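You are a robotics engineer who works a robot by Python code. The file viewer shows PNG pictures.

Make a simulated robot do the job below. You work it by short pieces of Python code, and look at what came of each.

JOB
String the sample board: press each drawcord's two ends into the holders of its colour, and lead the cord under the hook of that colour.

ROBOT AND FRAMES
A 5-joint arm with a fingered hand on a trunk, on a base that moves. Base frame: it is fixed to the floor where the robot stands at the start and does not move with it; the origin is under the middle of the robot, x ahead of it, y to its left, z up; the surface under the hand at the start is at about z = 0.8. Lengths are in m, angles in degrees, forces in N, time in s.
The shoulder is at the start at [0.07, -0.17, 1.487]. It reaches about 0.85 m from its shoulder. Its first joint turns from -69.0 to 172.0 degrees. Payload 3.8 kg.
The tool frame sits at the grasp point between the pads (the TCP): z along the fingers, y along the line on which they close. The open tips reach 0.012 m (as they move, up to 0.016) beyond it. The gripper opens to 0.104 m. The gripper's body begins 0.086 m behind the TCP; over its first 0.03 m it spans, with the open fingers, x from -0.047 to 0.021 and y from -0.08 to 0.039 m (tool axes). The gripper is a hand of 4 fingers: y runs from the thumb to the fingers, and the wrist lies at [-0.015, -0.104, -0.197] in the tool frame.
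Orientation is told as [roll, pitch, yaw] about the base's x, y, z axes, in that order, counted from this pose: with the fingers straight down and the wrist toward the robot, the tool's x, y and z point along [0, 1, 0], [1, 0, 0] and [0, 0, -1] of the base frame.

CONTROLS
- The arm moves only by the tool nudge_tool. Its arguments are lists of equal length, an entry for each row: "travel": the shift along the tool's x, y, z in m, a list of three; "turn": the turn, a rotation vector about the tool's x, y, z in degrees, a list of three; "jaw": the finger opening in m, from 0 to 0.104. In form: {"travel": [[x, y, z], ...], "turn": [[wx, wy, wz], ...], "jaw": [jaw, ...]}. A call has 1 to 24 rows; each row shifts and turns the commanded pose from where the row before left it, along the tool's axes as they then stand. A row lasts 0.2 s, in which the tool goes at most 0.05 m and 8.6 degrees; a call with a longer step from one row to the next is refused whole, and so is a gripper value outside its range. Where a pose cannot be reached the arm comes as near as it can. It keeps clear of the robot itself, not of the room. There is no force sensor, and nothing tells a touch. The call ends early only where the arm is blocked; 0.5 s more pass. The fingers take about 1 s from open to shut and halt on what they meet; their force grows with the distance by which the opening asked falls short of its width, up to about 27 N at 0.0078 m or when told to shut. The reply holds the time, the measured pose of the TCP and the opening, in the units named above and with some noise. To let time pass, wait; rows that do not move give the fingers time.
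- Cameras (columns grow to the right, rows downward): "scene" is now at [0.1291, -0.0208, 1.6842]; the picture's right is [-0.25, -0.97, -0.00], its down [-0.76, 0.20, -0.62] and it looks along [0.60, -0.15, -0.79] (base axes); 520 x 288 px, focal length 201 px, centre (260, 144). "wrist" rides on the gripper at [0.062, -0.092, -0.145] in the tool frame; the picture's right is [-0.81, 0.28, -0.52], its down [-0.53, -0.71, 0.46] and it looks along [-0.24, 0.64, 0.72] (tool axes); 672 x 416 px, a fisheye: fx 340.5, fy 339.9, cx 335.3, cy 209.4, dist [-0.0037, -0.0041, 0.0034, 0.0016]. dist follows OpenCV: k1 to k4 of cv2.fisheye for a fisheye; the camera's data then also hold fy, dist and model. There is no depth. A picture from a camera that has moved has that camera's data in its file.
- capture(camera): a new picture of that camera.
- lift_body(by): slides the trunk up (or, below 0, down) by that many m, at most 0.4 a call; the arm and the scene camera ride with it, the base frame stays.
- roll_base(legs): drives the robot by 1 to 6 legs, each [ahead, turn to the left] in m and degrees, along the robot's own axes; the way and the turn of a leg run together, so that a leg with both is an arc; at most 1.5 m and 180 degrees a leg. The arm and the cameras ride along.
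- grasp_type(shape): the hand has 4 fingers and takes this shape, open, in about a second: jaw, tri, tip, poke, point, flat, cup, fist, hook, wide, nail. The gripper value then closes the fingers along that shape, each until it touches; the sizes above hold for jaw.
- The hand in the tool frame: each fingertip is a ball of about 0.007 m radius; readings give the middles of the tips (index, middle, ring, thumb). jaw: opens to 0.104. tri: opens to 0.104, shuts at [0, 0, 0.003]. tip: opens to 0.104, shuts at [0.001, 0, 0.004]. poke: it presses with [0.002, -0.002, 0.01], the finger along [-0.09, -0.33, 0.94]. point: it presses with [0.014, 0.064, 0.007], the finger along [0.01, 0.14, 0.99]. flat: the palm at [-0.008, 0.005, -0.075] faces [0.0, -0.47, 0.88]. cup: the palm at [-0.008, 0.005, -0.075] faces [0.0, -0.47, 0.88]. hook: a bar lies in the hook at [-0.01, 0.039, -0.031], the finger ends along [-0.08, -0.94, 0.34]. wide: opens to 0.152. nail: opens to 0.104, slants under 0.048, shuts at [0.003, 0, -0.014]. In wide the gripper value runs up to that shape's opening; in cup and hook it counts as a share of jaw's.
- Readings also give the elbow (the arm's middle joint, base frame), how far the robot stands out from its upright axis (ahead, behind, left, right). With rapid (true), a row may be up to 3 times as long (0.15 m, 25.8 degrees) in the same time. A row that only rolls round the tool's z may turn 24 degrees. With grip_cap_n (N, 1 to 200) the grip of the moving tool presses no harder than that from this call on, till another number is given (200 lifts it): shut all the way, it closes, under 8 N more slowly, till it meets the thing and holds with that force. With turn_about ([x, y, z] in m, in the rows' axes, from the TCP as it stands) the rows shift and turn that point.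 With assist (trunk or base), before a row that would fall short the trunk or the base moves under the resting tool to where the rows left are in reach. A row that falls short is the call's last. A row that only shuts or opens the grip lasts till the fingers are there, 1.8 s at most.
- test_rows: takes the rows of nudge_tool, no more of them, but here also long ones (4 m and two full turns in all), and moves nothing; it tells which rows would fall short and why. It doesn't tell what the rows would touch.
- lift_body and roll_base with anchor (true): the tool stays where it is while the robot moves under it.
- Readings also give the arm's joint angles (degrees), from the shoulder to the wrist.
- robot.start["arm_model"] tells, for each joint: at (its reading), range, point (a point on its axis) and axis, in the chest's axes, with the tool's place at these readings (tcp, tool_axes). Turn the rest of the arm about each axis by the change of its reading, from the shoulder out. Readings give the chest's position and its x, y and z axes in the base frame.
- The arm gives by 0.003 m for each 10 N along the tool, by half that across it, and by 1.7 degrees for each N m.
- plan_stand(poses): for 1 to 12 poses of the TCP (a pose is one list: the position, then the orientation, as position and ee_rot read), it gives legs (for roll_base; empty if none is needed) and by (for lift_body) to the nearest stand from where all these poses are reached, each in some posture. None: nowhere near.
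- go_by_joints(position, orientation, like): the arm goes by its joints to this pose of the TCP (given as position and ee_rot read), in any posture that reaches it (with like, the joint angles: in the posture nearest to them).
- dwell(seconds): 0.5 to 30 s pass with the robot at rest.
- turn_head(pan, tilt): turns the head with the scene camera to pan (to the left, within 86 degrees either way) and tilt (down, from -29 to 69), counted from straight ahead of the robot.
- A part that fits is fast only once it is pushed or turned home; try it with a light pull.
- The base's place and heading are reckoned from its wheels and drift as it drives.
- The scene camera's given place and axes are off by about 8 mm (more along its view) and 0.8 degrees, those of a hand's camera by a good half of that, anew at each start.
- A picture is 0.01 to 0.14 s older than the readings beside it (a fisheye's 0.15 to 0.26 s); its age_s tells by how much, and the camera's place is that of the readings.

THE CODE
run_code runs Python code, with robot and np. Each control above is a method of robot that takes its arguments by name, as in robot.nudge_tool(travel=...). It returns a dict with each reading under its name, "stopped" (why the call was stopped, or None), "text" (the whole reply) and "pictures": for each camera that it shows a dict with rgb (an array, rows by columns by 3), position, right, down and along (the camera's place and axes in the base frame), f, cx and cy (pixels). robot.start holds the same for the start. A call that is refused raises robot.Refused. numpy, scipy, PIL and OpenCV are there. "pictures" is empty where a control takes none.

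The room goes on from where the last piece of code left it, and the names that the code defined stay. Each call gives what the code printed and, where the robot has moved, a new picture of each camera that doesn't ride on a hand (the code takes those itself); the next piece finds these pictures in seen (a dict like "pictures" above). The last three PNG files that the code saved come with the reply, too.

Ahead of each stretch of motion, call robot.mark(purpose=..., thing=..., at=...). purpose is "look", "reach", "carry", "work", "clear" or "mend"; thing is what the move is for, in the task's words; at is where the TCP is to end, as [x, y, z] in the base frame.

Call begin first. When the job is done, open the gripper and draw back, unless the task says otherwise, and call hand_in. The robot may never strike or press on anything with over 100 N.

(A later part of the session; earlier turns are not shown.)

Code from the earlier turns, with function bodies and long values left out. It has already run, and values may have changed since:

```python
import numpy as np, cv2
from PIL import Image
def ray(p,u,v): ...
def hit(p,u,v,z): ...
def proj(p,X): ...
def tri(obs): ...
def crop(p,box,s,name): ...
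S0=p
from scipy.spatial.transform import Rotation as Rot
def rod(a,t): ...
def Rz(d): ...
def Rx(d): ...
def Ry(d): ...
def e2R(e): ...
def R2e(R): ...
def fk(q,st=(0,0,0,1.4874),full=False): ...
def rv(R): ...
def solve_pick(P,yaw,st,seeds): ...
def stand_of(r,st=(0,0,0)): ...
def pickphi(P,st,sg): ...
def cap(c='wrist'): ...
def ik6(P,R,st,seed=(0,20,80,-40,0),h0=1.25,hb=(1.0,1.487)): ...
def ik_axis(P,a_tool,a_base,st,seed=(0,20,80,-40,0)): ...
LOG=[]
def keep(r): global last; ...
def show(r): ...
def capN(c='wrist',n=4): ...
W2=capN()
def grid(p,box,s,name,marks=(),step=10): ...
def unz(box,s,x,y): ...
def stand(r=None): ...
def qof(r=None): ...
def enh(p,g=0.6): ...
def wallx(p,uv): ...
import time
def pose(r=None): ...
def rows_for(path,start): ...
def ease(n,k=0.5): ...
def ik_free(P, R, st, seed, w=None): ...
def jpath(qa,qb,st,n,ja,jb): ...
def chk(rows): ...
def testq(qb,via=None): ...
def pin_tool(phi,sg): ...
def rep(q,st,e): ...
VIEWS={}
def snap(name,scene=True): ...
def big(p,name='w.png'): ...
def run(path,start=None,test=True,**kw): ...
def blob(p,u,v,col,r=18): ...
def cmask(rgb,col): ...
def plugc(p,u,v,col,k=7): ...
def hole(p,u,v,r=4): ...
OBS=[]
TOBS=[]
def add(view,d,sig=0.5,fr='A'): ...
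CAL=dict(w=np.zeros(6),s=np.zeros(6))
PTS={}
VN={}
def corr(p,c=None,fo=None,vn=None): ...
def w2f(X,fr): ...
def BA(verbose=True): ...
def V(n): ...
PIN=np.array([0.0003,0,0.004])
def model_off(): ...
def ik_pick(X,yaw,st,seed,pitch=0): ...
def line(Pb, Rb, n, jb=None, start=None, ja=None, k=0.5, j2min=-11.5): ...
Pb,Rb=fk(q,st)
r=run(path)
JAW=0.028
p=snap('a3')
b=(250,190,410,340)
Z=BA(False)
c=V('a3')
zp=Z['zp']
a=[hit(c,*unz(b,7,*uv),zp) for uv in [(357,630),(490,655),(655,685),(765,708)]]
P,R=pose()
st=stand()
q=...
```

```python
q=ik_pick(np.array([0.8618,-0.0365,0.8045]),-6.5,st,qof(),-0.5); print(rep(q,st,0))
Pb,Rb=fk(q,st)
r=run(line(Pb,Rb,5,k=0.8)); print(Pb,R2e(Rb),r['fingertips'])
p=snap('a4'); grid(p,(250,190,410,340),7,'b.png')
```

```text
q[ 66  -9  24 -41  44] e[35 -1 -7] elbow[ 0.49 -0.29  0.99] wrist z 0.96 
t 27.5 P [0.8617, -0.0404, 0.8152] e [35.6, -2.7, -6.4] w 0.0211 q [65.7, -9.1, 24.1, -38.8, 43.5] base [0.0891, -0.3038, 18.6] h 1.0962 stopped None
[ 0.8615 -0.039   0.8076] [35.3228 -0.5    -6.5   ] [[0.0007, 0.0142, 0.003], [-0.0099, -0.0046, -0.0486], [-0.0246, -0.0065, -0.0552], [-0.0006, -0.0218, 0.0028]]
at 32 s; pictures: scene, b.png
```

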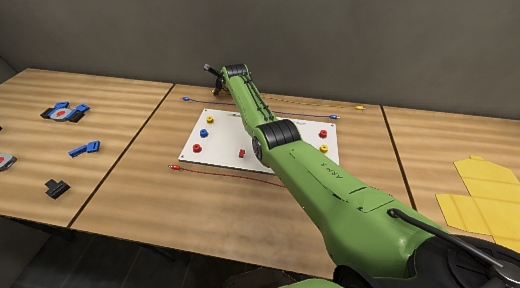

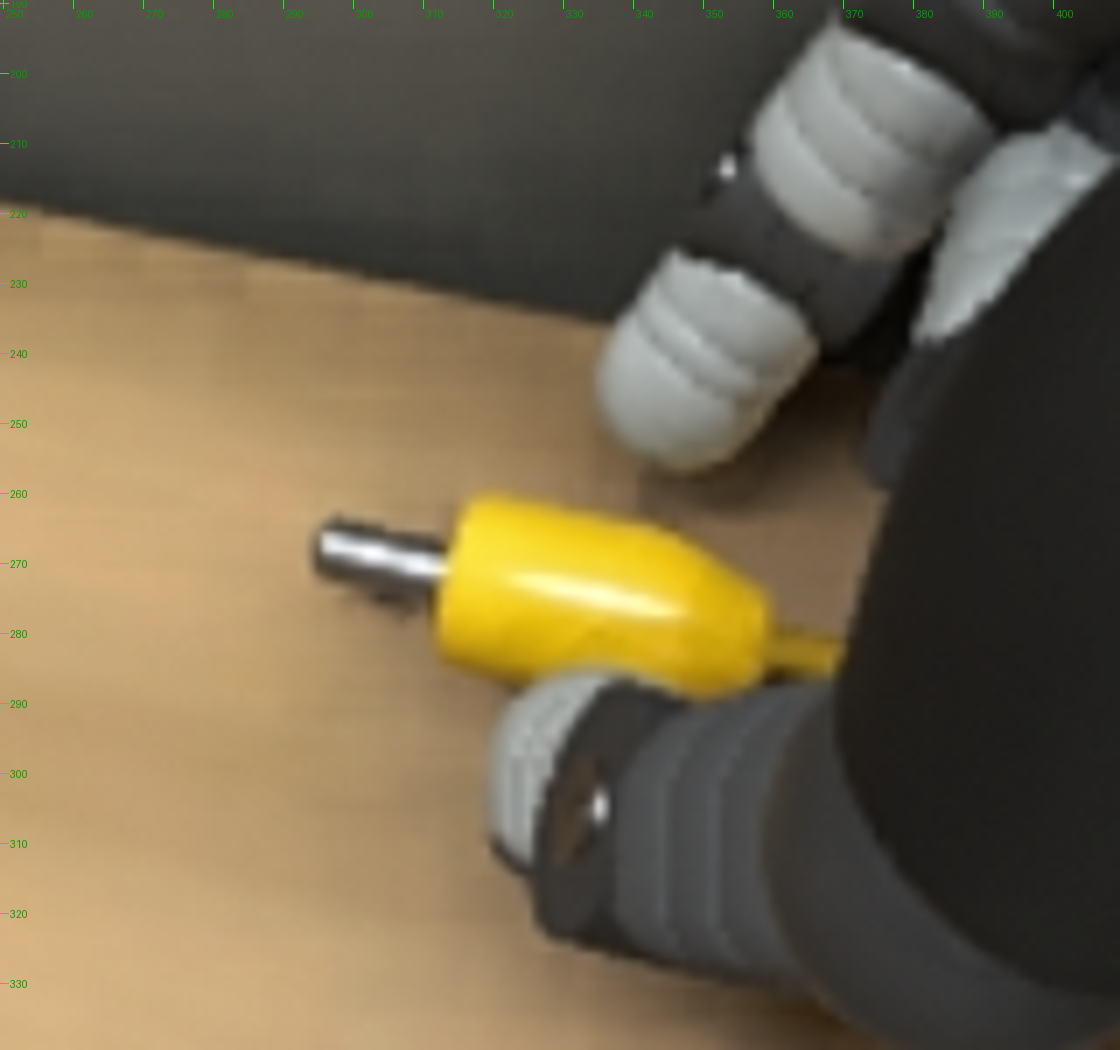

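```python
CW=np.array([0.062,-0.092,-0.145])
for n in('a3','a4'):
    p=VIEWS[n]; print(n,p['R'].T@(p['position']-p['P']), p['R'].T@np.c_[p['right'],p['down'],p['along']])
r=keep(robot.dwell(seconds=0.5)); show(r); print(r['fingertips'])
p=snap('a5'); big(p); grid(VIEWS['a5s'],(170,50,290,130),10,'s.png')
```

```text
a3 [ 0.062  -0.0914 -0.1465] [[-0.8106 -0.5317 -0.2453]
 [ 0.2732 -0.7139  0.6448]
 [-0.5179  0.4557  0.724 ]]
a4 [ 0.0621 -0.096  -0.1467] [[-0.8035 -0.5438 -0.2422]
 [ 0.2901 -0.713   0.6383]
 [-0.5198  0.4426  0.7307]]
t 32.3 P [0.8558, -0.0396, 0.8156] e [35.3, -2.0, -5.5] w 0.0248 q [62.2, -9.4, 32.8, -44.7, 42.5] base [0.0894, -0.3037, 18.8] h 1.0951 stopped None
[[-0.0004, 0.025, 0.0048], [-0.0091, -0.001, -0.0444], [-0.0246, -0.0065, -0.0552], [-0.0051, -0.023, 0.0039]]
at 32 s; pictures: scene, w.png, s.png
```

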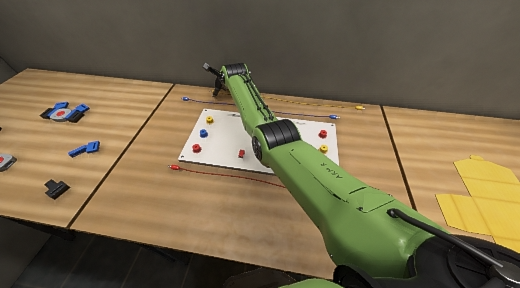

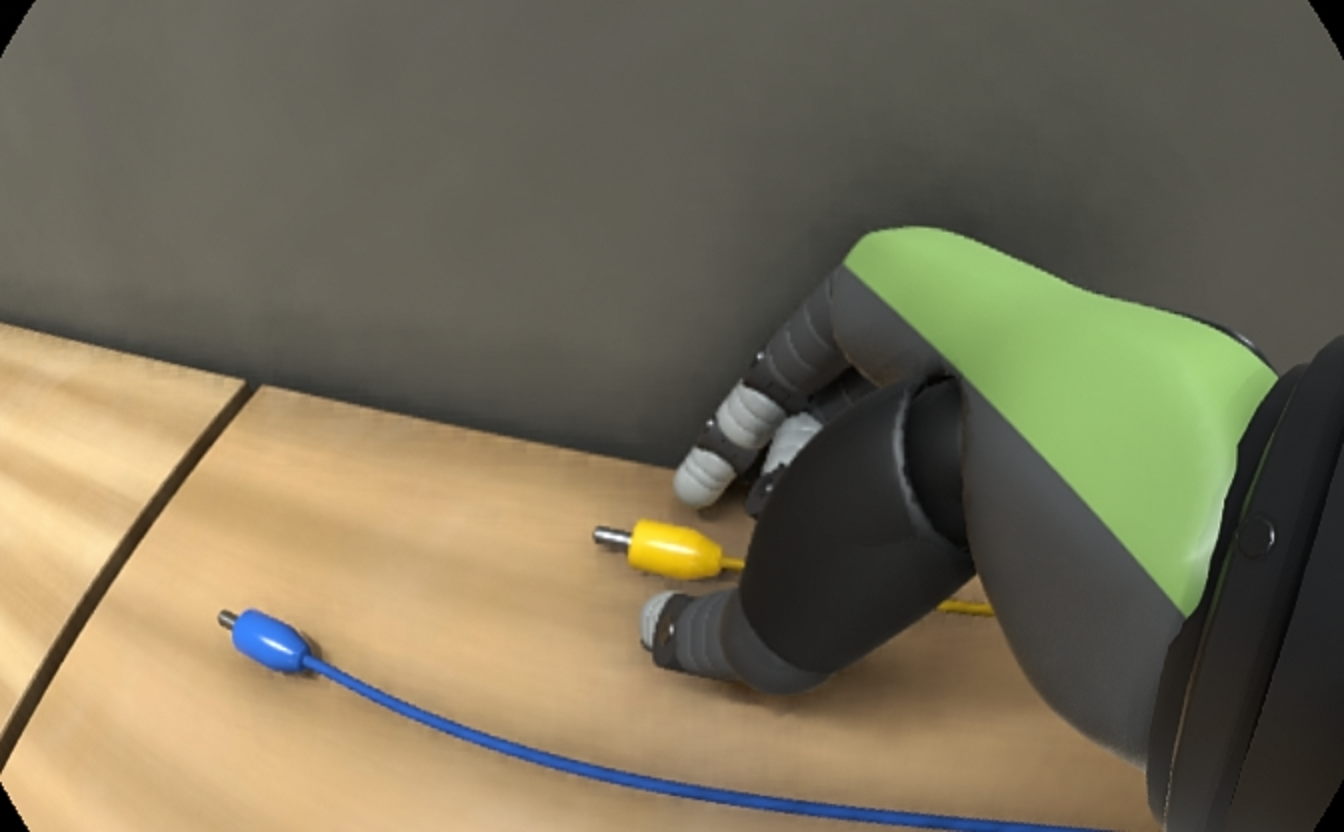

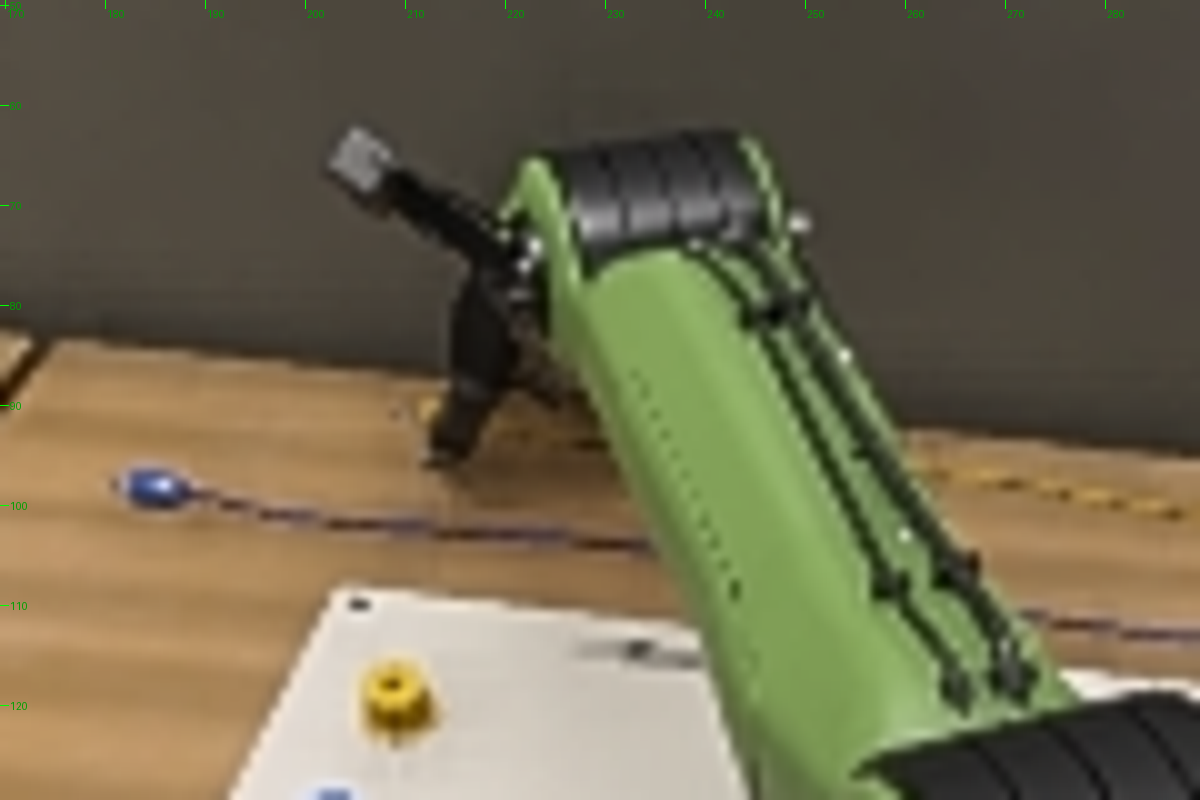

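```python
q=ik_pick(np.array([0.857,-0.0362,0.8135]),-6,stand(),qof(),0); print(rep(q,st,0))
Pc,Rc=fk(q,stand())
Pm=(Pb+Pc)/2+[0.001,0,0.002]; Rm=Rot.from_rotvec(rv(Rc@Rb.T)/2).as_matrix()@Rb
r=run([(Pm,Rm,JAW),(Pc,Rc,JAW)],start=(Pb,Rb),test=False); print(Pc,R2e(Rc),r['fingertips'])
p=snap('a6'); grid(p,(250,190,410,340),7,'b.png'); print(p['R'].T@(p['position']-p['P']))
```

```text
q[ 65  -9  28 -45  44] e[35  0 -6] elbow[ 0.49 -0.29  0.98] wrist z 0.97 
t 33.2 P [0.8544, -0.0425, 0.823] e [34.3, -1.6, -4.8] w 0.0314 q [61.6, -9.4, 36.3, -48.4, 41.5] base [0.0894, -0.3037, 18.8] h 1.0948 stopped None
[ 0.8567 -0.0387  0.8166] [34.6122 -0.     -6.    ] [[-0.0009, 0.0248, 0.0039], [-0.0091, -0.001, -0.0444], [-0.0246, -0.0065, -0.0552], [0.0, -0.0232, 0.0029]]
[ 0.0626 -0.0922 -0.1462]
at 33 s; pictures: scene, b.png
```

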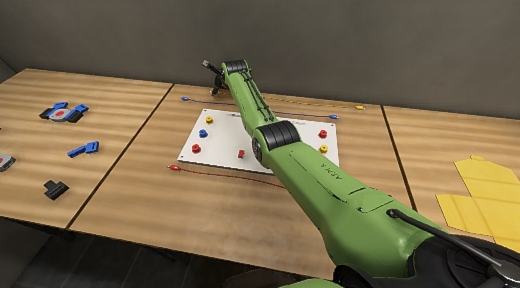

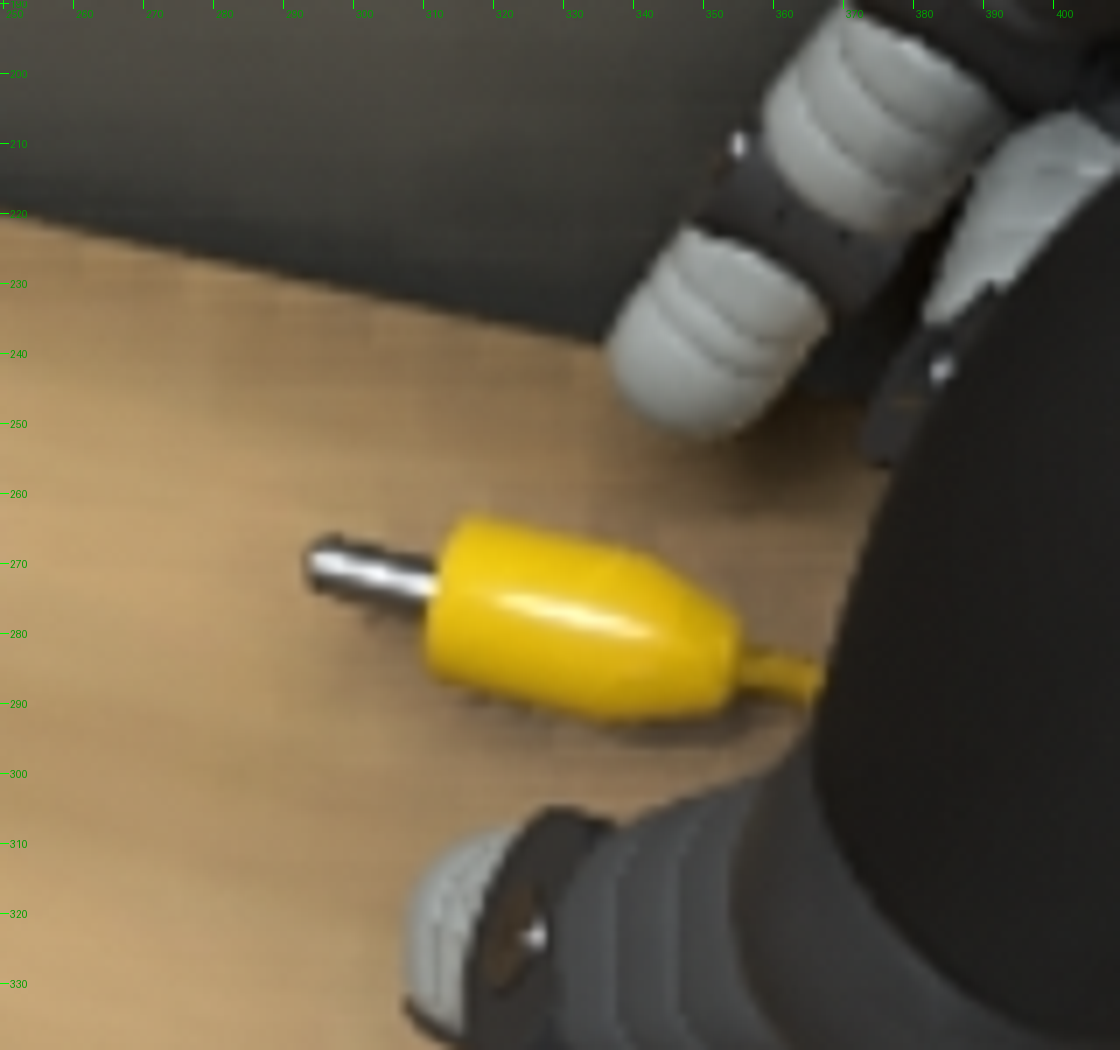

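```python
b=(250,190,410,340)
add('a6',dict(pbL=plugc(p,130,320,'b',9)[0],pyL=plugc(p,331,278,'y',9)[0],tyL=unz(b,7,328,563)),0.4)
p5=VIEWS['a5']
add('a5',dict(pbL=plugc(p5,130,320,'b',9)[0],pyL=plugc(p5,336,275,'y',9)[0]),0.6)
print([o for o in OBS if o[0] in('a5','a6')])
TOBS.append(('a6',np.array([-0.0003,0.0248,0.004]),*unz(b,7,692,356),1.0))
Z=BA(False); print(PTS['pyL'],PTS['tyL'],PTS['pbL'])
for v in VN: print(v,np.degrees(VN[v][:3]),VN[v][3:]*1e3)
for n in ('a3','a5','a6'):
    c=V(n); pp=VIEWS[n]; uv=[o[2:4] for o in OBS if o[0]==n and o[1]=='pyL'][0]
    print(n,[hit(c,*uv,z) for z in (0.8045,0.8115)],pp['P']+pp['R']@PIN)
```

```text
[('a6', 'pbL', 137.48460508701473, 319.9879518072289, 0.4), ('a6', 'pyL', 332.66367265469063, 279.3003992015968, 0.4), ('a6', 'tyL', 296.35714285714283, 269.92857142857144, 0.4), ('a5', 'pbL', 135.295, 320.98, 0.6), ('a5', 'pyL', 337.33083411433927, 275.5107778819119, 0.6)]
cost 31.2 n 67 w rot deg [-0.2677  0.1643  0.1015] t mm [-2.133  0.506 11.08 ] sd [0.1679 0.1705 0.2031] [0.6692 0.7007 2.4786]
s [ 0.749   0.0502 -0.159 ] [-7.3339  2.3257 -7.7642] Z {'zp': np.float64(0.8058), 'zb': np.float64(0.8115), 'zs': np.float64(0.827), 'zh': np.float64(0.8317), 'zw': np.float64(0.8126)} [0.0021 0.0023 0.0025 0.0032 0.0023] F {'A': array([0., 0., 0.])}
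[ 0.8616 -0.0366  0.8057] [ 0.8596 -0.0175  0.8117] [0.8081 0.0676 0.8057]
a0 [-0.0324 -0.0026 -0.0058] [-0.0471 -0.1482  0.0748]
a1 [0.0009 0.0271 0.0222] [-0.141   0.0324 -0.0635]
a2 [-0.0383 -0.1503 -0.0751] [ 0.8751 -0.3982  0.323 ]
a2s [-0.0031 -0.0144  0.0137] [-0.0128  0.0224  0.0389]
w2 [ 0.0052  0.0419 -0.0192] [ 0.0882  0.0309 -0.1708]
w2s [ 0.0021  0.0065 -0.0127] [-0.013   0.0017 -0.023 ]
a3 [0.1154 0.0551 0.0284] [-0.8557  0.8127  0.5478]
a5 [-0.0429 -0.0026 -0.0088] [ 0.0962 -0.3042 -0.2643]
a6 [-0.0118  0.0098  0.0128] [ 0.0206  0.0899 -0.423 ]
a3 [array([ 0.8626, -0.0362,  0.8045]), array([ 0.8587, -0.0371,  0.8115])] [ 0.8542 -0.038   0.8296]
a5 [array([ 0.8624, -0.0365,  0.8045]), array([ 0.8579, -0.0375,  0.8115])] [ 0.8562 -0.0371  0.8125]
a6 [array([ 0.8621, -0.0369,  0.8045]), array([ 0.8579, -0.038 ,  0.8115])] [ 0.8547 -0.04    0.8199]
at 33 s; pictures: none, as the robot has not moved
```

```python
from PIL import ImageDraw
def overlay(p,c,box,s,balls,name,lines=()):
    im=Image.fromarray((255*(p['rgb']/255.)**0.75).astype(np.uint8)).crop(box); im=im.resize((im.width*s,im.height*s),Image.BICUBIC); d=ImageDraw.Draw(im)
    T=lambda uv:((uv[0]-box[0]+.5)*s,(uv[1]-box[1]+.5)*s)
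    for cc,X,r,col in balls:
        cc=cc or c; v=X-cc['position']; v/=np.linalg.norm(v); a=np.cross(v,[0.3,0.2,1]); a/=np.linalg.norm(a); b_=np.cross(v,a)
        d.line([T(proj(cc,X+r*(np.cos(t)*a+np.sin(t)*b_))) for t in np.linspace(0,2*np.pi,33)],fill=col)
    for pts,col in lines: d.line([T(proj(c,X)) for X in pts],fill=col)
    if name: im.save(name)
    return im
ims=[]
for n,box in(('w2',(270,160,400,416)),('a0',(270,160,400,416)),('a6',(270,160,400,416))):
    p=VIEWS[n]; bl=[]
    for cal,col in((CAL['w'],(255,0,0)),(np.zeros(6),(0,255,255))):
        for i in(0,3): bl.append((corr(p,cal),p['P']+p['R']@p['tips'][i],0.007,col))
    ims.append(np.array(overlay(p,None,box,4,bl,None)))
Image.fromarray(np.hstack(ims)).save('a.png')
```

```text
at 33 s; pictures: a.png
```

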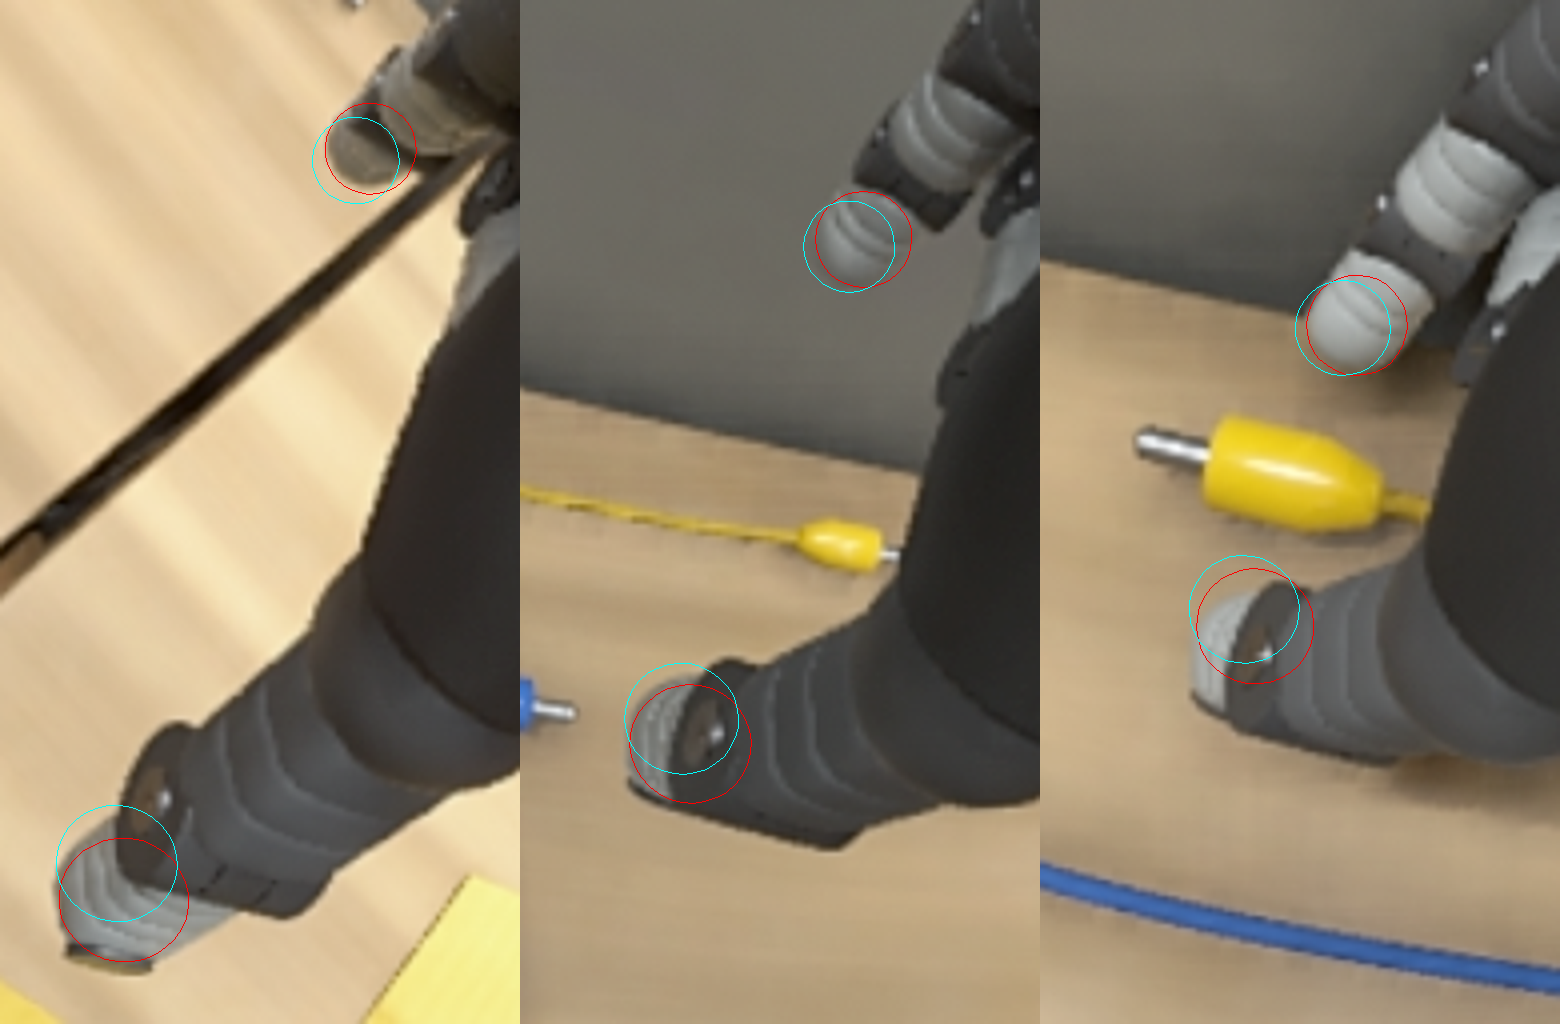

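```python
robot.mark(purpose='reach',thing='yellow drawcord, left end',at=[0.860,-0.0385,0.8165])
st=stand()
q=ik_pick(np.array([0.860,-0.0362,0.8135]),-6,st,qof(),-0.5); print(rep(q,st,0))
Pb,Rb=fk(q,st)
r=run(line(Pb,Rb,3,k=0.8),test=False); print(Pb,R2e(Rb),r['fingertips'])
p=snap('a7'); grid(p,(250,190,410,340),7,'b.png'); print(p['R'].T@(p['position']-p['P']))
```

```text
q[ 65  -9  28 -44  44] e[35 -1 -6] elbow[ 0.49 -0.28  0.98] wrist z 0.97 
t 34.3 P [0.8608, -0.0437, 0.8257] e [35.3, -2.2, -6.0] w 0.0246 q [64.6, -8.9, 29.1, -43.3, 43.2] base [0.089, -0.3038, 18.9] h 1.0962 stopped None
[ 0.8597 -0.0387  0.8166] [34.8075 -0.5    -6.    ] [[0.0007, 0.0115, 0.0026], [-0.0088, -0.004, -0.0477], [-0.0246, -0.0065, -0.0552], [0.0007, -0.0214, 0.0031]]
[ 0.0629 -0.0935 -0.144 ]
at 34 s; pictures: scene, b.png
```

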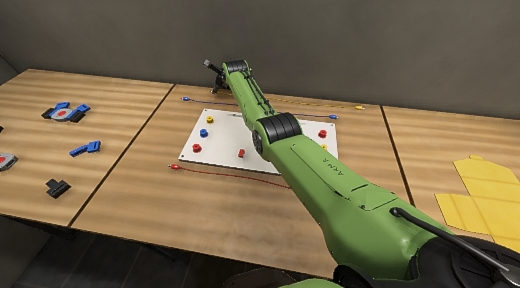

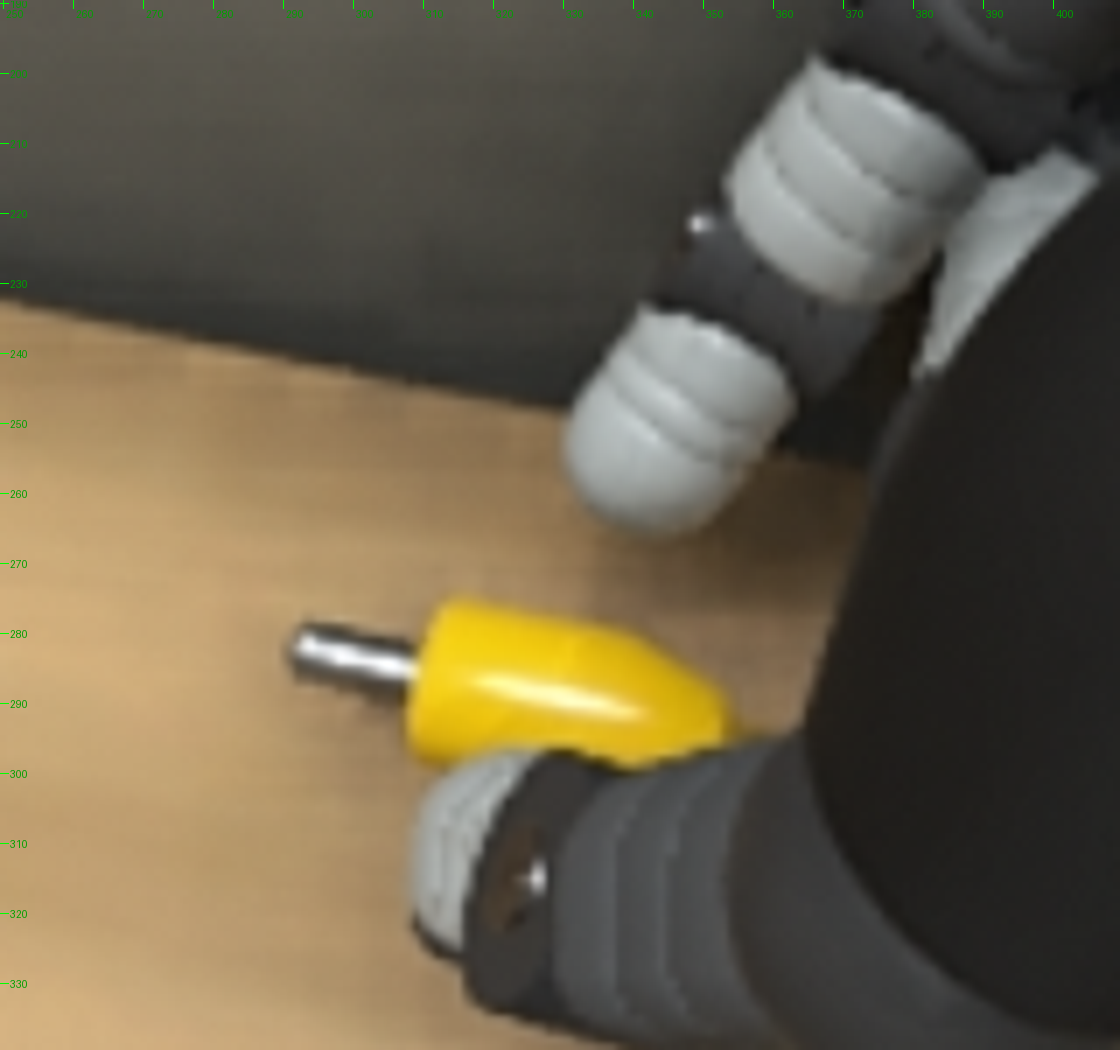

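```python
c=V('w2s'); zt=0.800
E=[hit(c,u/3-.5,v/3-.5,zt) for u,v in [(247,383),(587,428),(1038,486)]]; print(E)
F1=hit(c,91.5,250,0); F2=hit(c,68.5,287.5,0); print(F1,F2)
ang=np.arctan2(E[0][0]-E[2][0],E[0][1]-E[2][1]); n=np.array([np.sin(ang),np.cos(ang),0]); ex=np.array([n[1],-n[0],0]); print(np.degrees(ang),F1@n,F2@n,E[0]@n)
for uv in [(0,59.5),(76,131.7)]:
    d=ray(c,*uv); o=c['position']; X=o+d*((F1-o)@n)/(d@n); print(X,(X-E[0])@ex)
c0=corr(S0); E0=hit(c0,60.5,159,zt); print(E0)
for uv in [(0,134),(54,169.7)]:
    d=ray(c0,*uv); o=c0['position']; X=o+d*((F1-E[0])@n+(E0-o)@n)/(d@n); print(X,(X-E0)@ex)
for l in LOG[-7:]:
    s_=stand(l); print(l['position'],fk(qof(l),s_)[0],l['ee_rot'],R2e(fk(qof(l),s_)[1]),l['chest axes'][2])
p=VIEWS['a7']; Image.fromarray((255*(p['rgb']/255.)**0.6).astype(np.uint8)).resize((1344,832),Image.BICUBIC).save('w.png')
c=V('a3'); print([hit(c,*uv,0.8) for uv in [(250,228),(330,245.5),(140,203)]])
```

```text
[array([0.968 , 0.8707, 0.8   ]), array([0.9076, 0.1509, 0.8   ]), array([ 0.8414, -0.6827,  0.8   ])]
[0.4377 1.0188 0.    ] [0.2043 1.036  0.    ]
4.658542910294481 1.0510166802039873 1.0491997107808457 0.9464884490511736
[0.9872 0.9741 1.2161] 0.0107340603519181
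[0.9872 0.9741 0.7291] 0.010747054383931825
[0.9797 0.8683 0.8   ]
[0.9971 0.9718 1.0103] 0.008893131500317095
[0.9973 0.9717 0.7052] 0.009148264358824704
[0.7676, -0.0783, 0.9184] [ 0.7676 -0.079   0.9173] [33.3, -0.9, -1.1] [33.3782 -1.0883 -1.0694] [-0.0003, -0.0001, 1.0]
[0.7684, -0.0791, 0.8628] [ 0.7667 -0.0779  0.8633] [33.4, -1.1, -1.1] [33.3527 -1.102  -1.0397] [-0.0003, -0.0001, 1.0]
[0.8539, -0.0405, 0.8327] [ 0.8532 -0.0394  0.8336] [35.1, -0.1, -5.6] [35.0522 -0.0383 -5.738 ] [0.0001, 0.0, 1.0]
[0.8617, -0.0404, 0.8152] [ 0.8602 -0.0413  0.8089] [35.6, -2.7, -6.4] [35.6783 -2.277  -6.3807] [-0.0079, 0.0004, 1.0]
[0.8558, -0.0396, 0.8156] [ 0.8555 -0.0395  0.8129] [35.3, -2.0, -5.5] [35.2283 -1.8463 -5.5066] [-0.004, 0.001, 1.0]
[0.8544, -0.0425, 0.823] [ 0.854  -0.0425  0.8212] [34.3, -1.6, -4.8] [34.2526 -1.5865 -4.8497] [-0.0013, 0.0005, 1.0]
[0.8608, -0.0437, 0.8257] [ 0.8586 -0.0428  0.8203] [35.3, -2.2, -6.0] [35.2193 -1.8737 -6.1418] [-0.0065, -0.0007, 1.0]
[array([0.9009, 0.0333, 0.8   ]), array([ 0.8945, -0.0258,  0.8   ]), array([0.9112, 0.1446, 0.8   ])]
at 34 s; pictures: w.png
```

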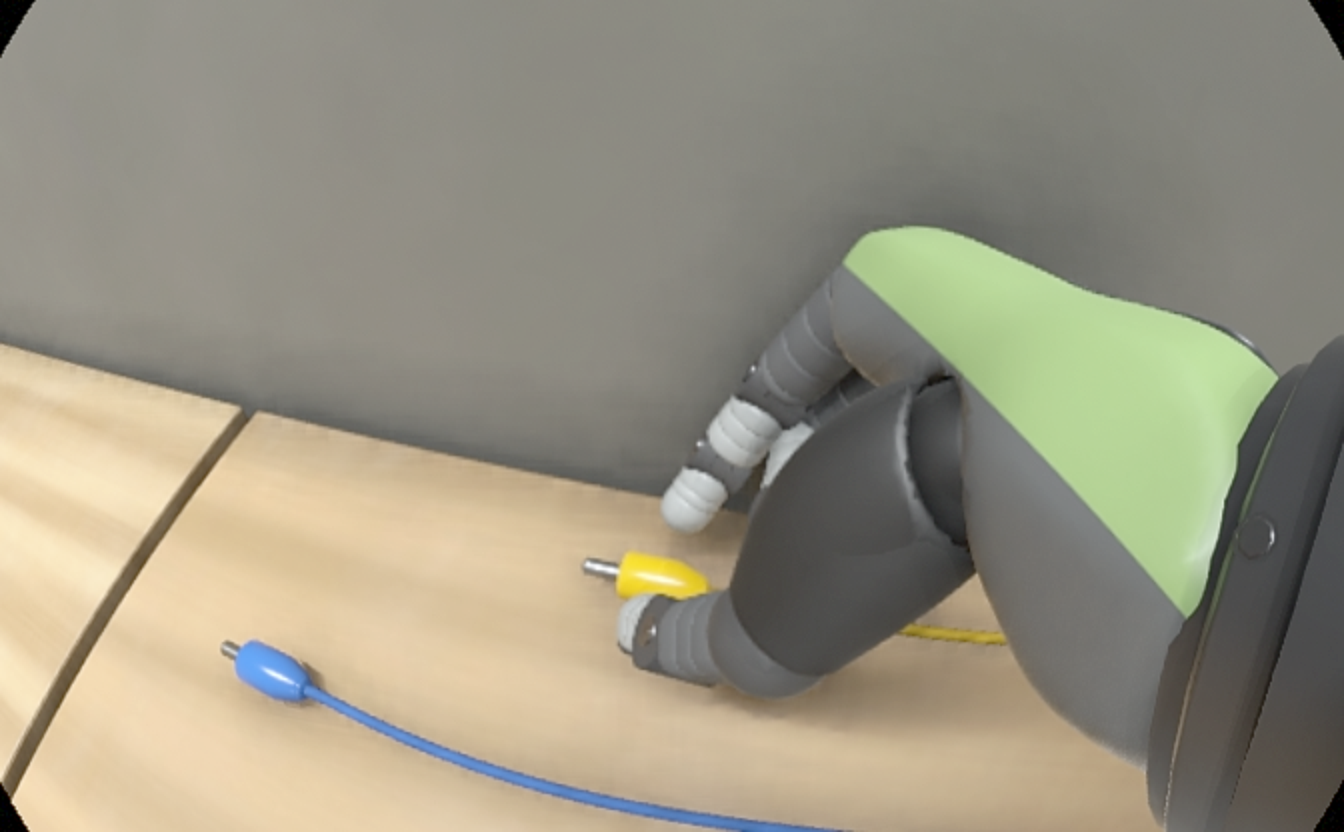

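```python
robot.mark(purpose='mend',thing='yellow drawcord, left end (get the knuckles off the wall)',at=[0.850,-0.039,0.826])
st=stand()
q=ik_pick(np.array([0.850,-0.0362,0.824]),-11,st,qof(),-4); print(rep(q,st,0))
Pb,Rb=fk(q,st)
P,R=pose()
path=[(P+[-0.009,0,0.001],R,0.024)]+line(Pb,Rb,4,0.024,start=(P+[-0.009,0,0.001],R),ja=0.024)
r=run(path); JAW=0.024; print(Pb,R2e(Rb),r['fingertips'],r['chest axes'][2])
p=snap('a8'); grid(p,(250,190,410,340),7,'b.png'); print(p['R'].T@(p['position']-p['P']))
```

```text
q[ 54 -10  47 -42  49] e[ 45  -4 -11] elbow[ 0.46 -0.29  0.92] wrist z 0.95 
t 36.2 P [0.8512, -0.0326, 0.8247] e [44.7, -2.5, -10.4] w 0.0248 q [54.3, -10.4, 45.9, -43.7, 49.4] base [0.0892, -0.3037, 18.8] h 1.0959 stopped None
[ 0.8492 -0.0392  0.8266] [ 45.1622  -4.     -11.    ] [[-0.0004, 0.0198, 0.004], [-0.0072, -0.004, -0.0477], [-0.0246, -0.0065, -0.0552], [0.0002, -0.02, 0.0025]] [0.0001, 0.0, 1.0]
[ 0.0634 -0.0931 -0.1438]
at 36 s; pictures: scene, b.png
```

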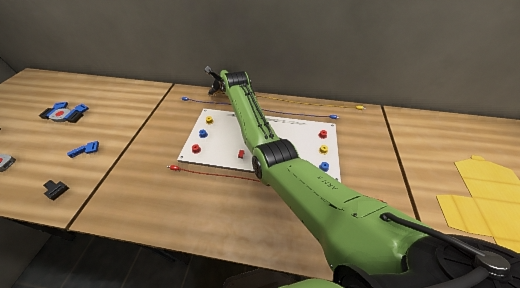

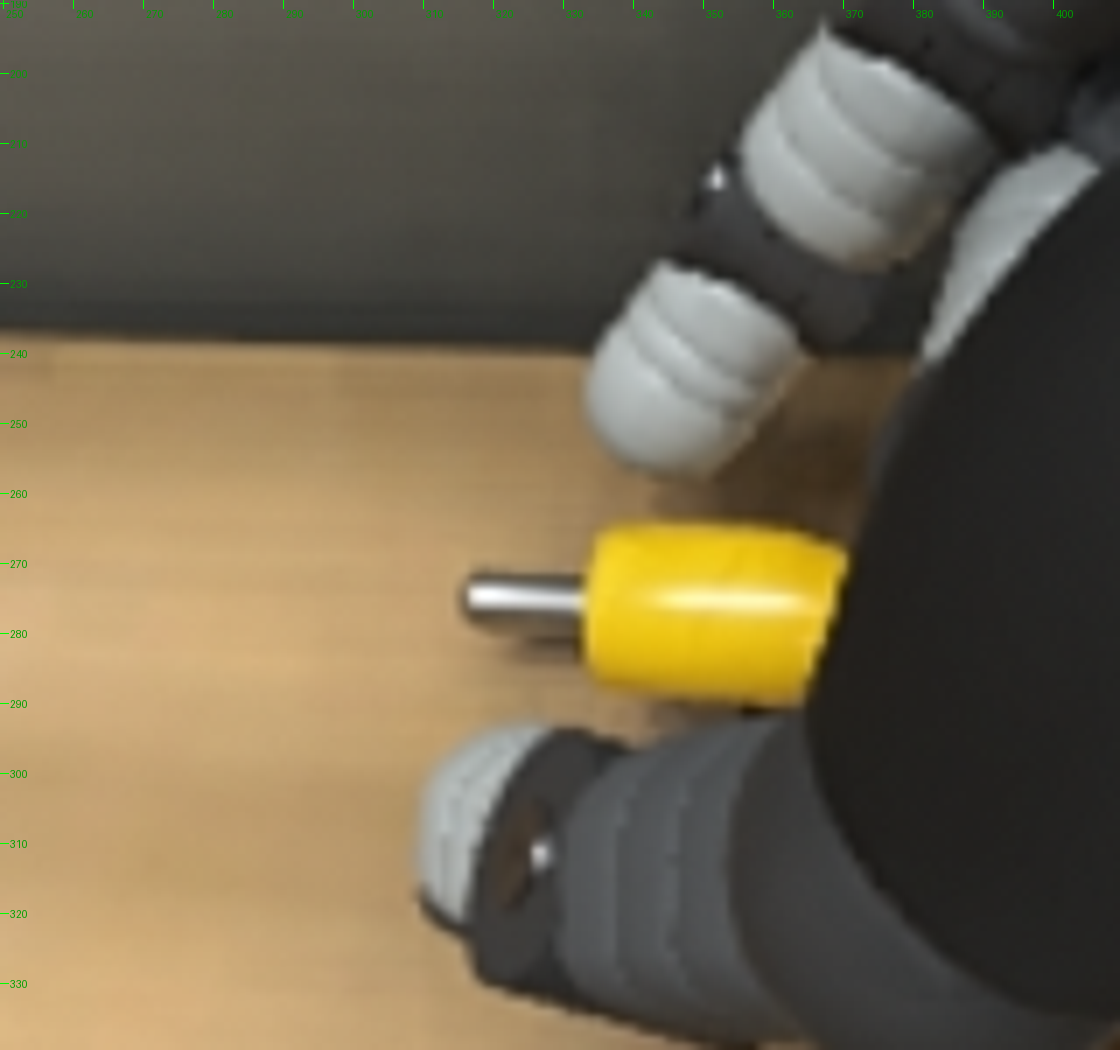

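```python
b=(250,190,410,340); c=V('a8')
print([hit(c,*unz(b,7,*uv),0.8065) for uv in [(460,597),(600,607)]])
add('a8',dict(tyL=unz(b,7,487,598),pbL=plugc(p,150,345,'b',9)[0]),0.4); print(OBS[-1])
robot.mark(purpose='reach',thing='yellow drawcord, left end',at=[0.857,-0.039,0.8135])
st=stand()
q=ik_pick(np.array([0.857,-0.0360,0.8105]),-10.5,st,qof(),-3.5); print(rep(q,st,0))
Pb,Rb=fk(q,st)
r=run(line(Pb,Rb,4,k=0.8),test=False); print(Pb,R2e(Rb),r['fingertips'],r['chest axes'][2])
p=snap('a9'); grid(p,(250,190,410,340),7,'b.png'); print(p['R'].T@(p['position']-p['P']))
```

```text
[array([ 0.8631, -0.0118,  0.8065]), array([ 0.8618, -0.0237,  0.8065])]
('a8', 'pbL', 169.88671328671327, 348.6363636363636, 0.4)
q[ 55 -10  43 -41  49] e[ 44  -4 -11] elbow[ 0.46 -0.29  0.93] wrist z 0.94 
t 37.3 P [0.8558, -0.0392, 0.813] e [44.0, -3.1, -10.6] w 0.0248 q [54.4, -9.8, 43.8, -41.4, 48.9] base [0.0893, -0.3037, 18.8] h 1.0959 stopped None
[ 0.8563 -0.0389  0.8132] [ 43.9164  -3.5    -10.5   ] [[-0.0004, 0.0198, 0.004], [-0.0072, -0.004, -0.0477], [-0.0246, -0.0065, -0.0552], [0.0002, -0.02, 0.0025]] [0.0, -0.0002, 1.0]
[ 0.0627 -0.0926 -0.1443]
at 37 s; pictures: scene, b.png
```

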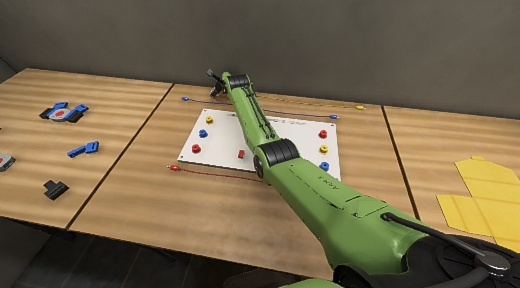

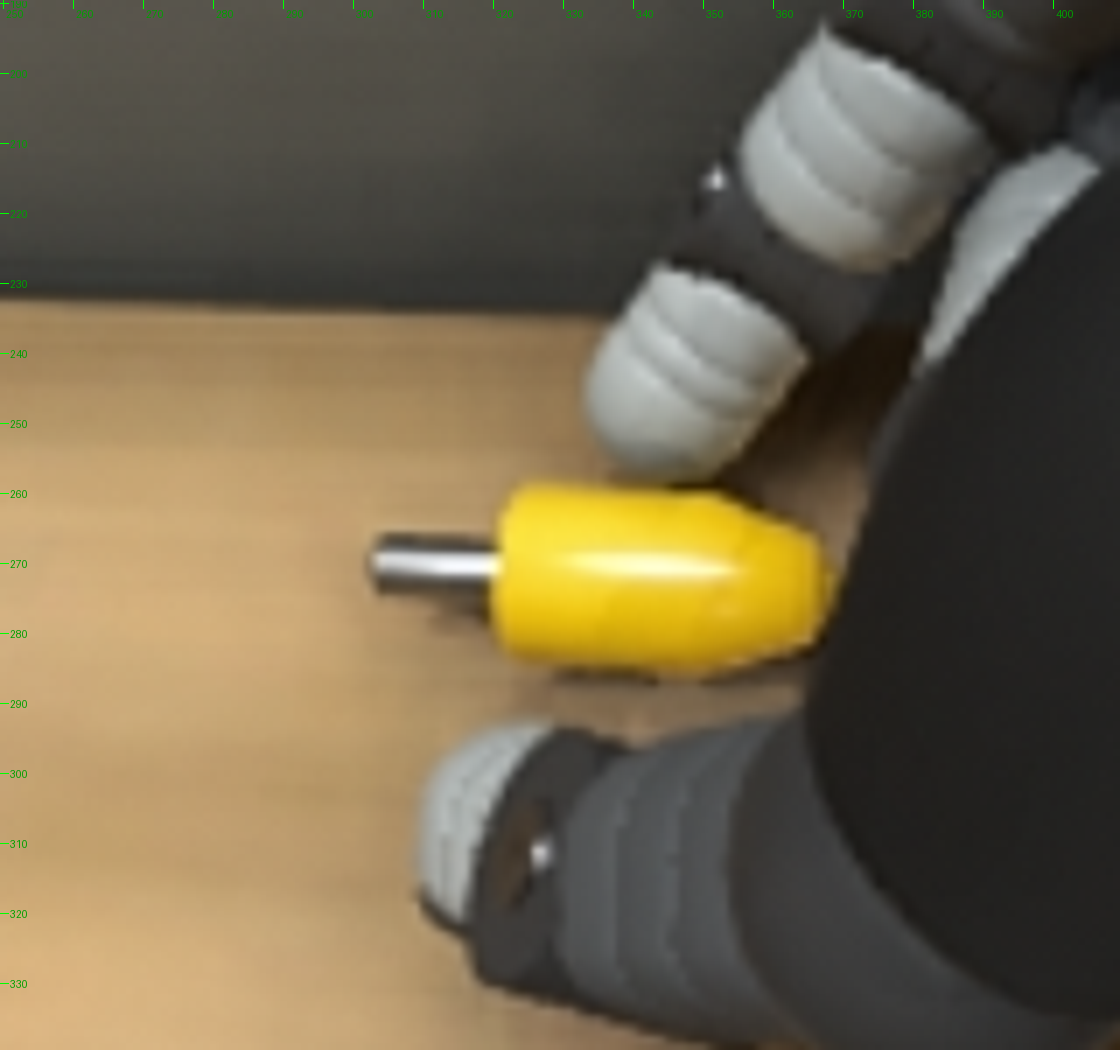

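```python
b=(250,190,410,340)
add('a9',dict(tyL=unz(b,7,395,563),pbL=plugc(p,150,335,'b',9)[0],pyL=plugc(p,342,272,'y',11)[0]),0.4); print(OBS[-3:])
OBS[:]=[o for o in OBS if o[0]!='a5']
Z=BA(False); print(PTS['pyL'],PTS['tyL'])
c=V('a9'); P,R=pose()
a=[hit(c,*unz(b,7,*uv),Z['zp']) for uv in [(368,563),(515,570),(715,580),(828,585)]]; print(a,np.degrees(np.arctan2(*(a[0]-a[3])[[1,0]])))
print('pinch',P+R@PIN,proj(c,P+R@PIN),[P+R@t for t in p['tips'][[0,3]]])
overlay(p,c,b,7,[(None,P+R@p['tips'][i],0.007,(255,0,0)) for i in(0,3)]+[(None,P+R@PIN,0.0005,(255,0,0))],'a.png')
```

```text
[('a9', 'tyL', 305.92857142857144, 269.92857142857144, 0.4), ('a9', 'pbL', 151.30769230769232, 344.5636604774536, 0.4), ('a9', 'pyL', 343.46067415730334, 272.96424923391214, 0.4)]
cost 36.8 n 70 w rot deg [-0.3074  0.13    0.0746] t mm [-2.0696  0.1944  9.7967] sd [0.1615 0.168  0.2007] [0.6713 0.7049 2.3611]
s [ 0.759   0.0561 -0.1526] [-7.7436  2.7887 -8.4129] Z {'zp': np.float64(0.806), 'zb': np.float64(0.8119), 'zs': np.float64(0.8276), 'zh': np.float64(0.8324), 'zw': np.float64(0.813)} [0.0019 0.0021 0.0023 0.0029 0.0021] F {'A': array([0., 0., 0.])}
  big a6 pyL [-0.8521 -0.3801]
[ 0.8612 -0.0366  0.806 ] [ 0.8603 -0.0169  0.8103]
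[array([ 0.8636, -0.0131,  0.806 ]), array([ 0.8627, -0.0252,  0.806 ]), array([ 0.8613, -0.041 ,  0.806 ]), array([ 0.8604, -0.0497,  0.806 ])] 84.9995311788222
pinch [ 0.8565 -0.0363  0.8103] [340.6639 274.9823] [array([ 0.8759, -0.0404,  0.8109]), array([ 0.8366, -0.0337,  0.8103])]
at 37 s; pictures: a.png
```

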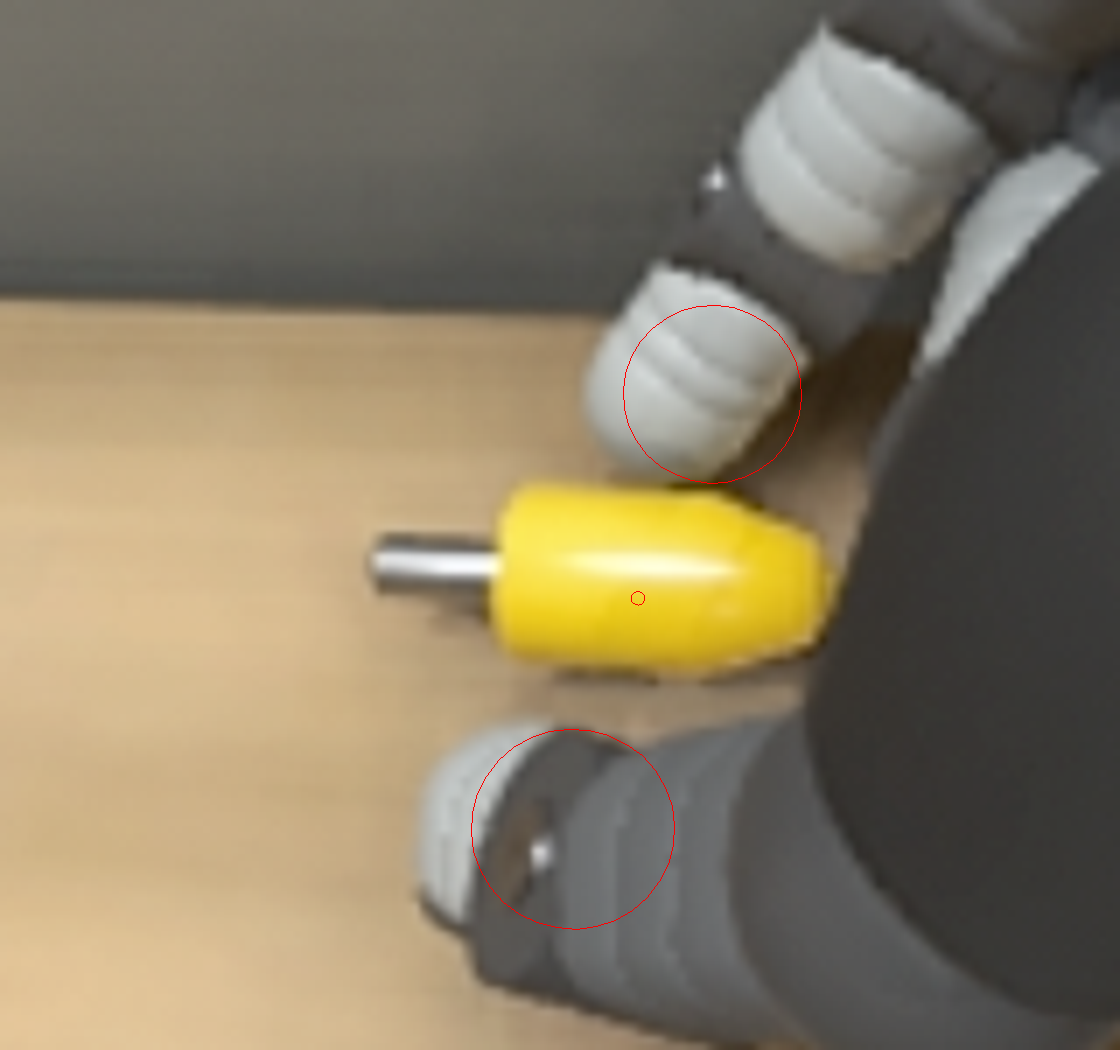

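```python
ms=[]
for n in ('w2','a0','a1','a2','a3','a6','a7','a8','a9'):
    p=VIEWS[n]; Rm=p['R'].T@np.c_[p['right'],p['down'],p['along']]; tm=p['R'].T@(p['position']-p['P']); ms.append((Rm,tm))
RM=Rot.from_matrix([m[0] for m in ms]).mean().as_matrix(); TM=np.mean([m[1] for m in ms],0)
for m in ms: print(np.degrees(rv(m[0]@RM.T)),(m[1]-TM)*1e3,(m[0]@RM.T@(-TM)+m[1])*1e3)
print(RM,TM)
for v in VN: print(v,np.degrees(VN[v][:3]),VN[v][3:]*1e3)
```

```text
[-0.0017 -0.028  -0.0797] [-0.5675 -0.1246 -0.5777] [-0.5096 -0.0336 -0.6109]
[ 0.034  -0.0043  0.0268] [ 0.098  -0.296  -1.0299] [ 0.044  -0.4113 -0.9797]
[-0.0342 -0.0641  0.0731] [-0.0355  0.5805 -1.1213] [-0.3159  0.5874 -1.2466]
[ 0.0055 -0.0391 -0.0588] [-0.8655 -0.2998  1.3258] [-0.8695 -0.2495  1.292 ]
[-0.0108 -0.054   0.0779] [-0.4664  1.1837 -1.2327] [-0.7289  1.1261 -1.3092]
[-0.0444  0.0032  0.0199] [ 0.14    0.4302 -0.9661] [ 0.1158  0.521  -1.0344]
[-0.0196 -0.0601  0.0424] [ 0.4903 -0.8947  1.2092] [ 0.2697 -0.8914  1.112 ]
[ 0.0442 -0.109   0.0128] [ 0.9621 -0.5168  1.4393] [ 0.6651 -0.6427  1.3915]
[ 0.0271  0.3553 -0.1144] [ 0.2444 -0.0625  0.9534] [ 1.3311 -0.0078  1.3811]
[[-0.8107 -0.5322 -0.2437]
 [ 0.2744 -0.7133  0.6449]
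 [-0.5171  0.456   0.7243]] [ 0.0624 -0.0926 -0.1452]
a0 [-0.0366 -0.0051 -0.007 ] [-0.0295 -0.177   0.0802]
a1 [0.0098 0.0181 0.0171] [-0.1106  0.0507 -0.014 ]
a2 [-0.0324 -0.1389 -0.0867] [ 0.8882 -0.3839  0.2924]
a2s [-0.0029 -0.0171  0.0147] [-0.007   0.0239  0.04  ]
w2 [ 0.0067  0.046  -0.0214] [ 0.0873  0.0398 -0.1875]
w2s [ 0.0019  0.0091 -0.0137] [-0.0214  0.0013 -0.0237]
a3 [0.1245 0.0564 0.0169] [-0.7698  0.9139  0.421 ]
a5 [-0.0429 -0.0026 -0.0088] [ 0.0962 -0.3042 -0.2643]
a6 [-0.0051  0.0128 -0.0043] [ 0.0879  0.1687 -0.581 ]
a8 [-0.0886 -0.0188 -0.0516] [ 0.3782 -1.1009 -0.3155]
a9 [0.0086 0.0074 0.0921] [-0.4555  0.3337  0.2453]
at 37 s; pictures: none, as the robot has not moved
```

```python
def mountp():
    q={k:W2[k] for k in('f','fy','cx','cy','dist','model')}; q['position']=TM; q['right'],q['down'],q['along']=RM.T; return q
def CT(): return corr(mountp())
def snap(name,scene=True):
    time.sleep(0.3)
    p=capN(); Pr,Rr=pose(); Rc=np.c_[p['right'],p['down'],p['along']]@RM.T; Pc=p['position']-Rc@TM
    p['Pr'],p['Pc']=Pr,Pc; p['P'],p['R']=Pc,Rc
    p['tips']=np.array(last['fingertips']); p['w']=last['gripper_width']; p['st']=stand(); VIEWS[name]=p
    print(name,'reading - camera-derived TCP (mm)',(Pr-Pc)*1e3,'deg',np.degrees(rv(Rr@Rc.T)))
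    if scene: VIEWS[name+'s']=capN('scene')
    return p
for n,p_ in VIEWS.items():
    if p_.get('model')=='fisheye':
        Rc=np.c_[p_['right'],p_['down'],p_['along']]@RM.T; p_['R']=Rc; p_['P']=p_['position']-Rc@TM
P,R=pose(); Pb=P+[0,-0.0022,-0.002]
r=run([(Pb,R,JAW),(Pb,R,0.0)],test=False,grip_cap_n=15); JAW=0.0; print(r['fingertips'],r['chest axes'][2])
p=snap('a10'); grid(p,(250,190,410,340),7,'b.png')
```

```text
t 38.9 P [0.8552, -0.04, 0.8118] e [44.0, -3.2, -10.7] w 0.0068 q [53.8, -9.6, 44.6, -41.6, 48.8] base [0.0893, -0.3037, 18.8] h 1.0959 stopped None
[[0.0003, 0.0079, 0.0045], [-0.0081, -0.0026, -0.0527], [-0.0248, -0.0066, -0.0598], [0.0021, -0.0136, 0.0029]] [-0.0005, -0.0001, 1.0]
a10 reading - camera-derived TCP (mm) [0.7092 0.4733 0.4609] deg [-0.1242  0.0016 -0.0653]
at 39 s; pictures: scene, b.png
```

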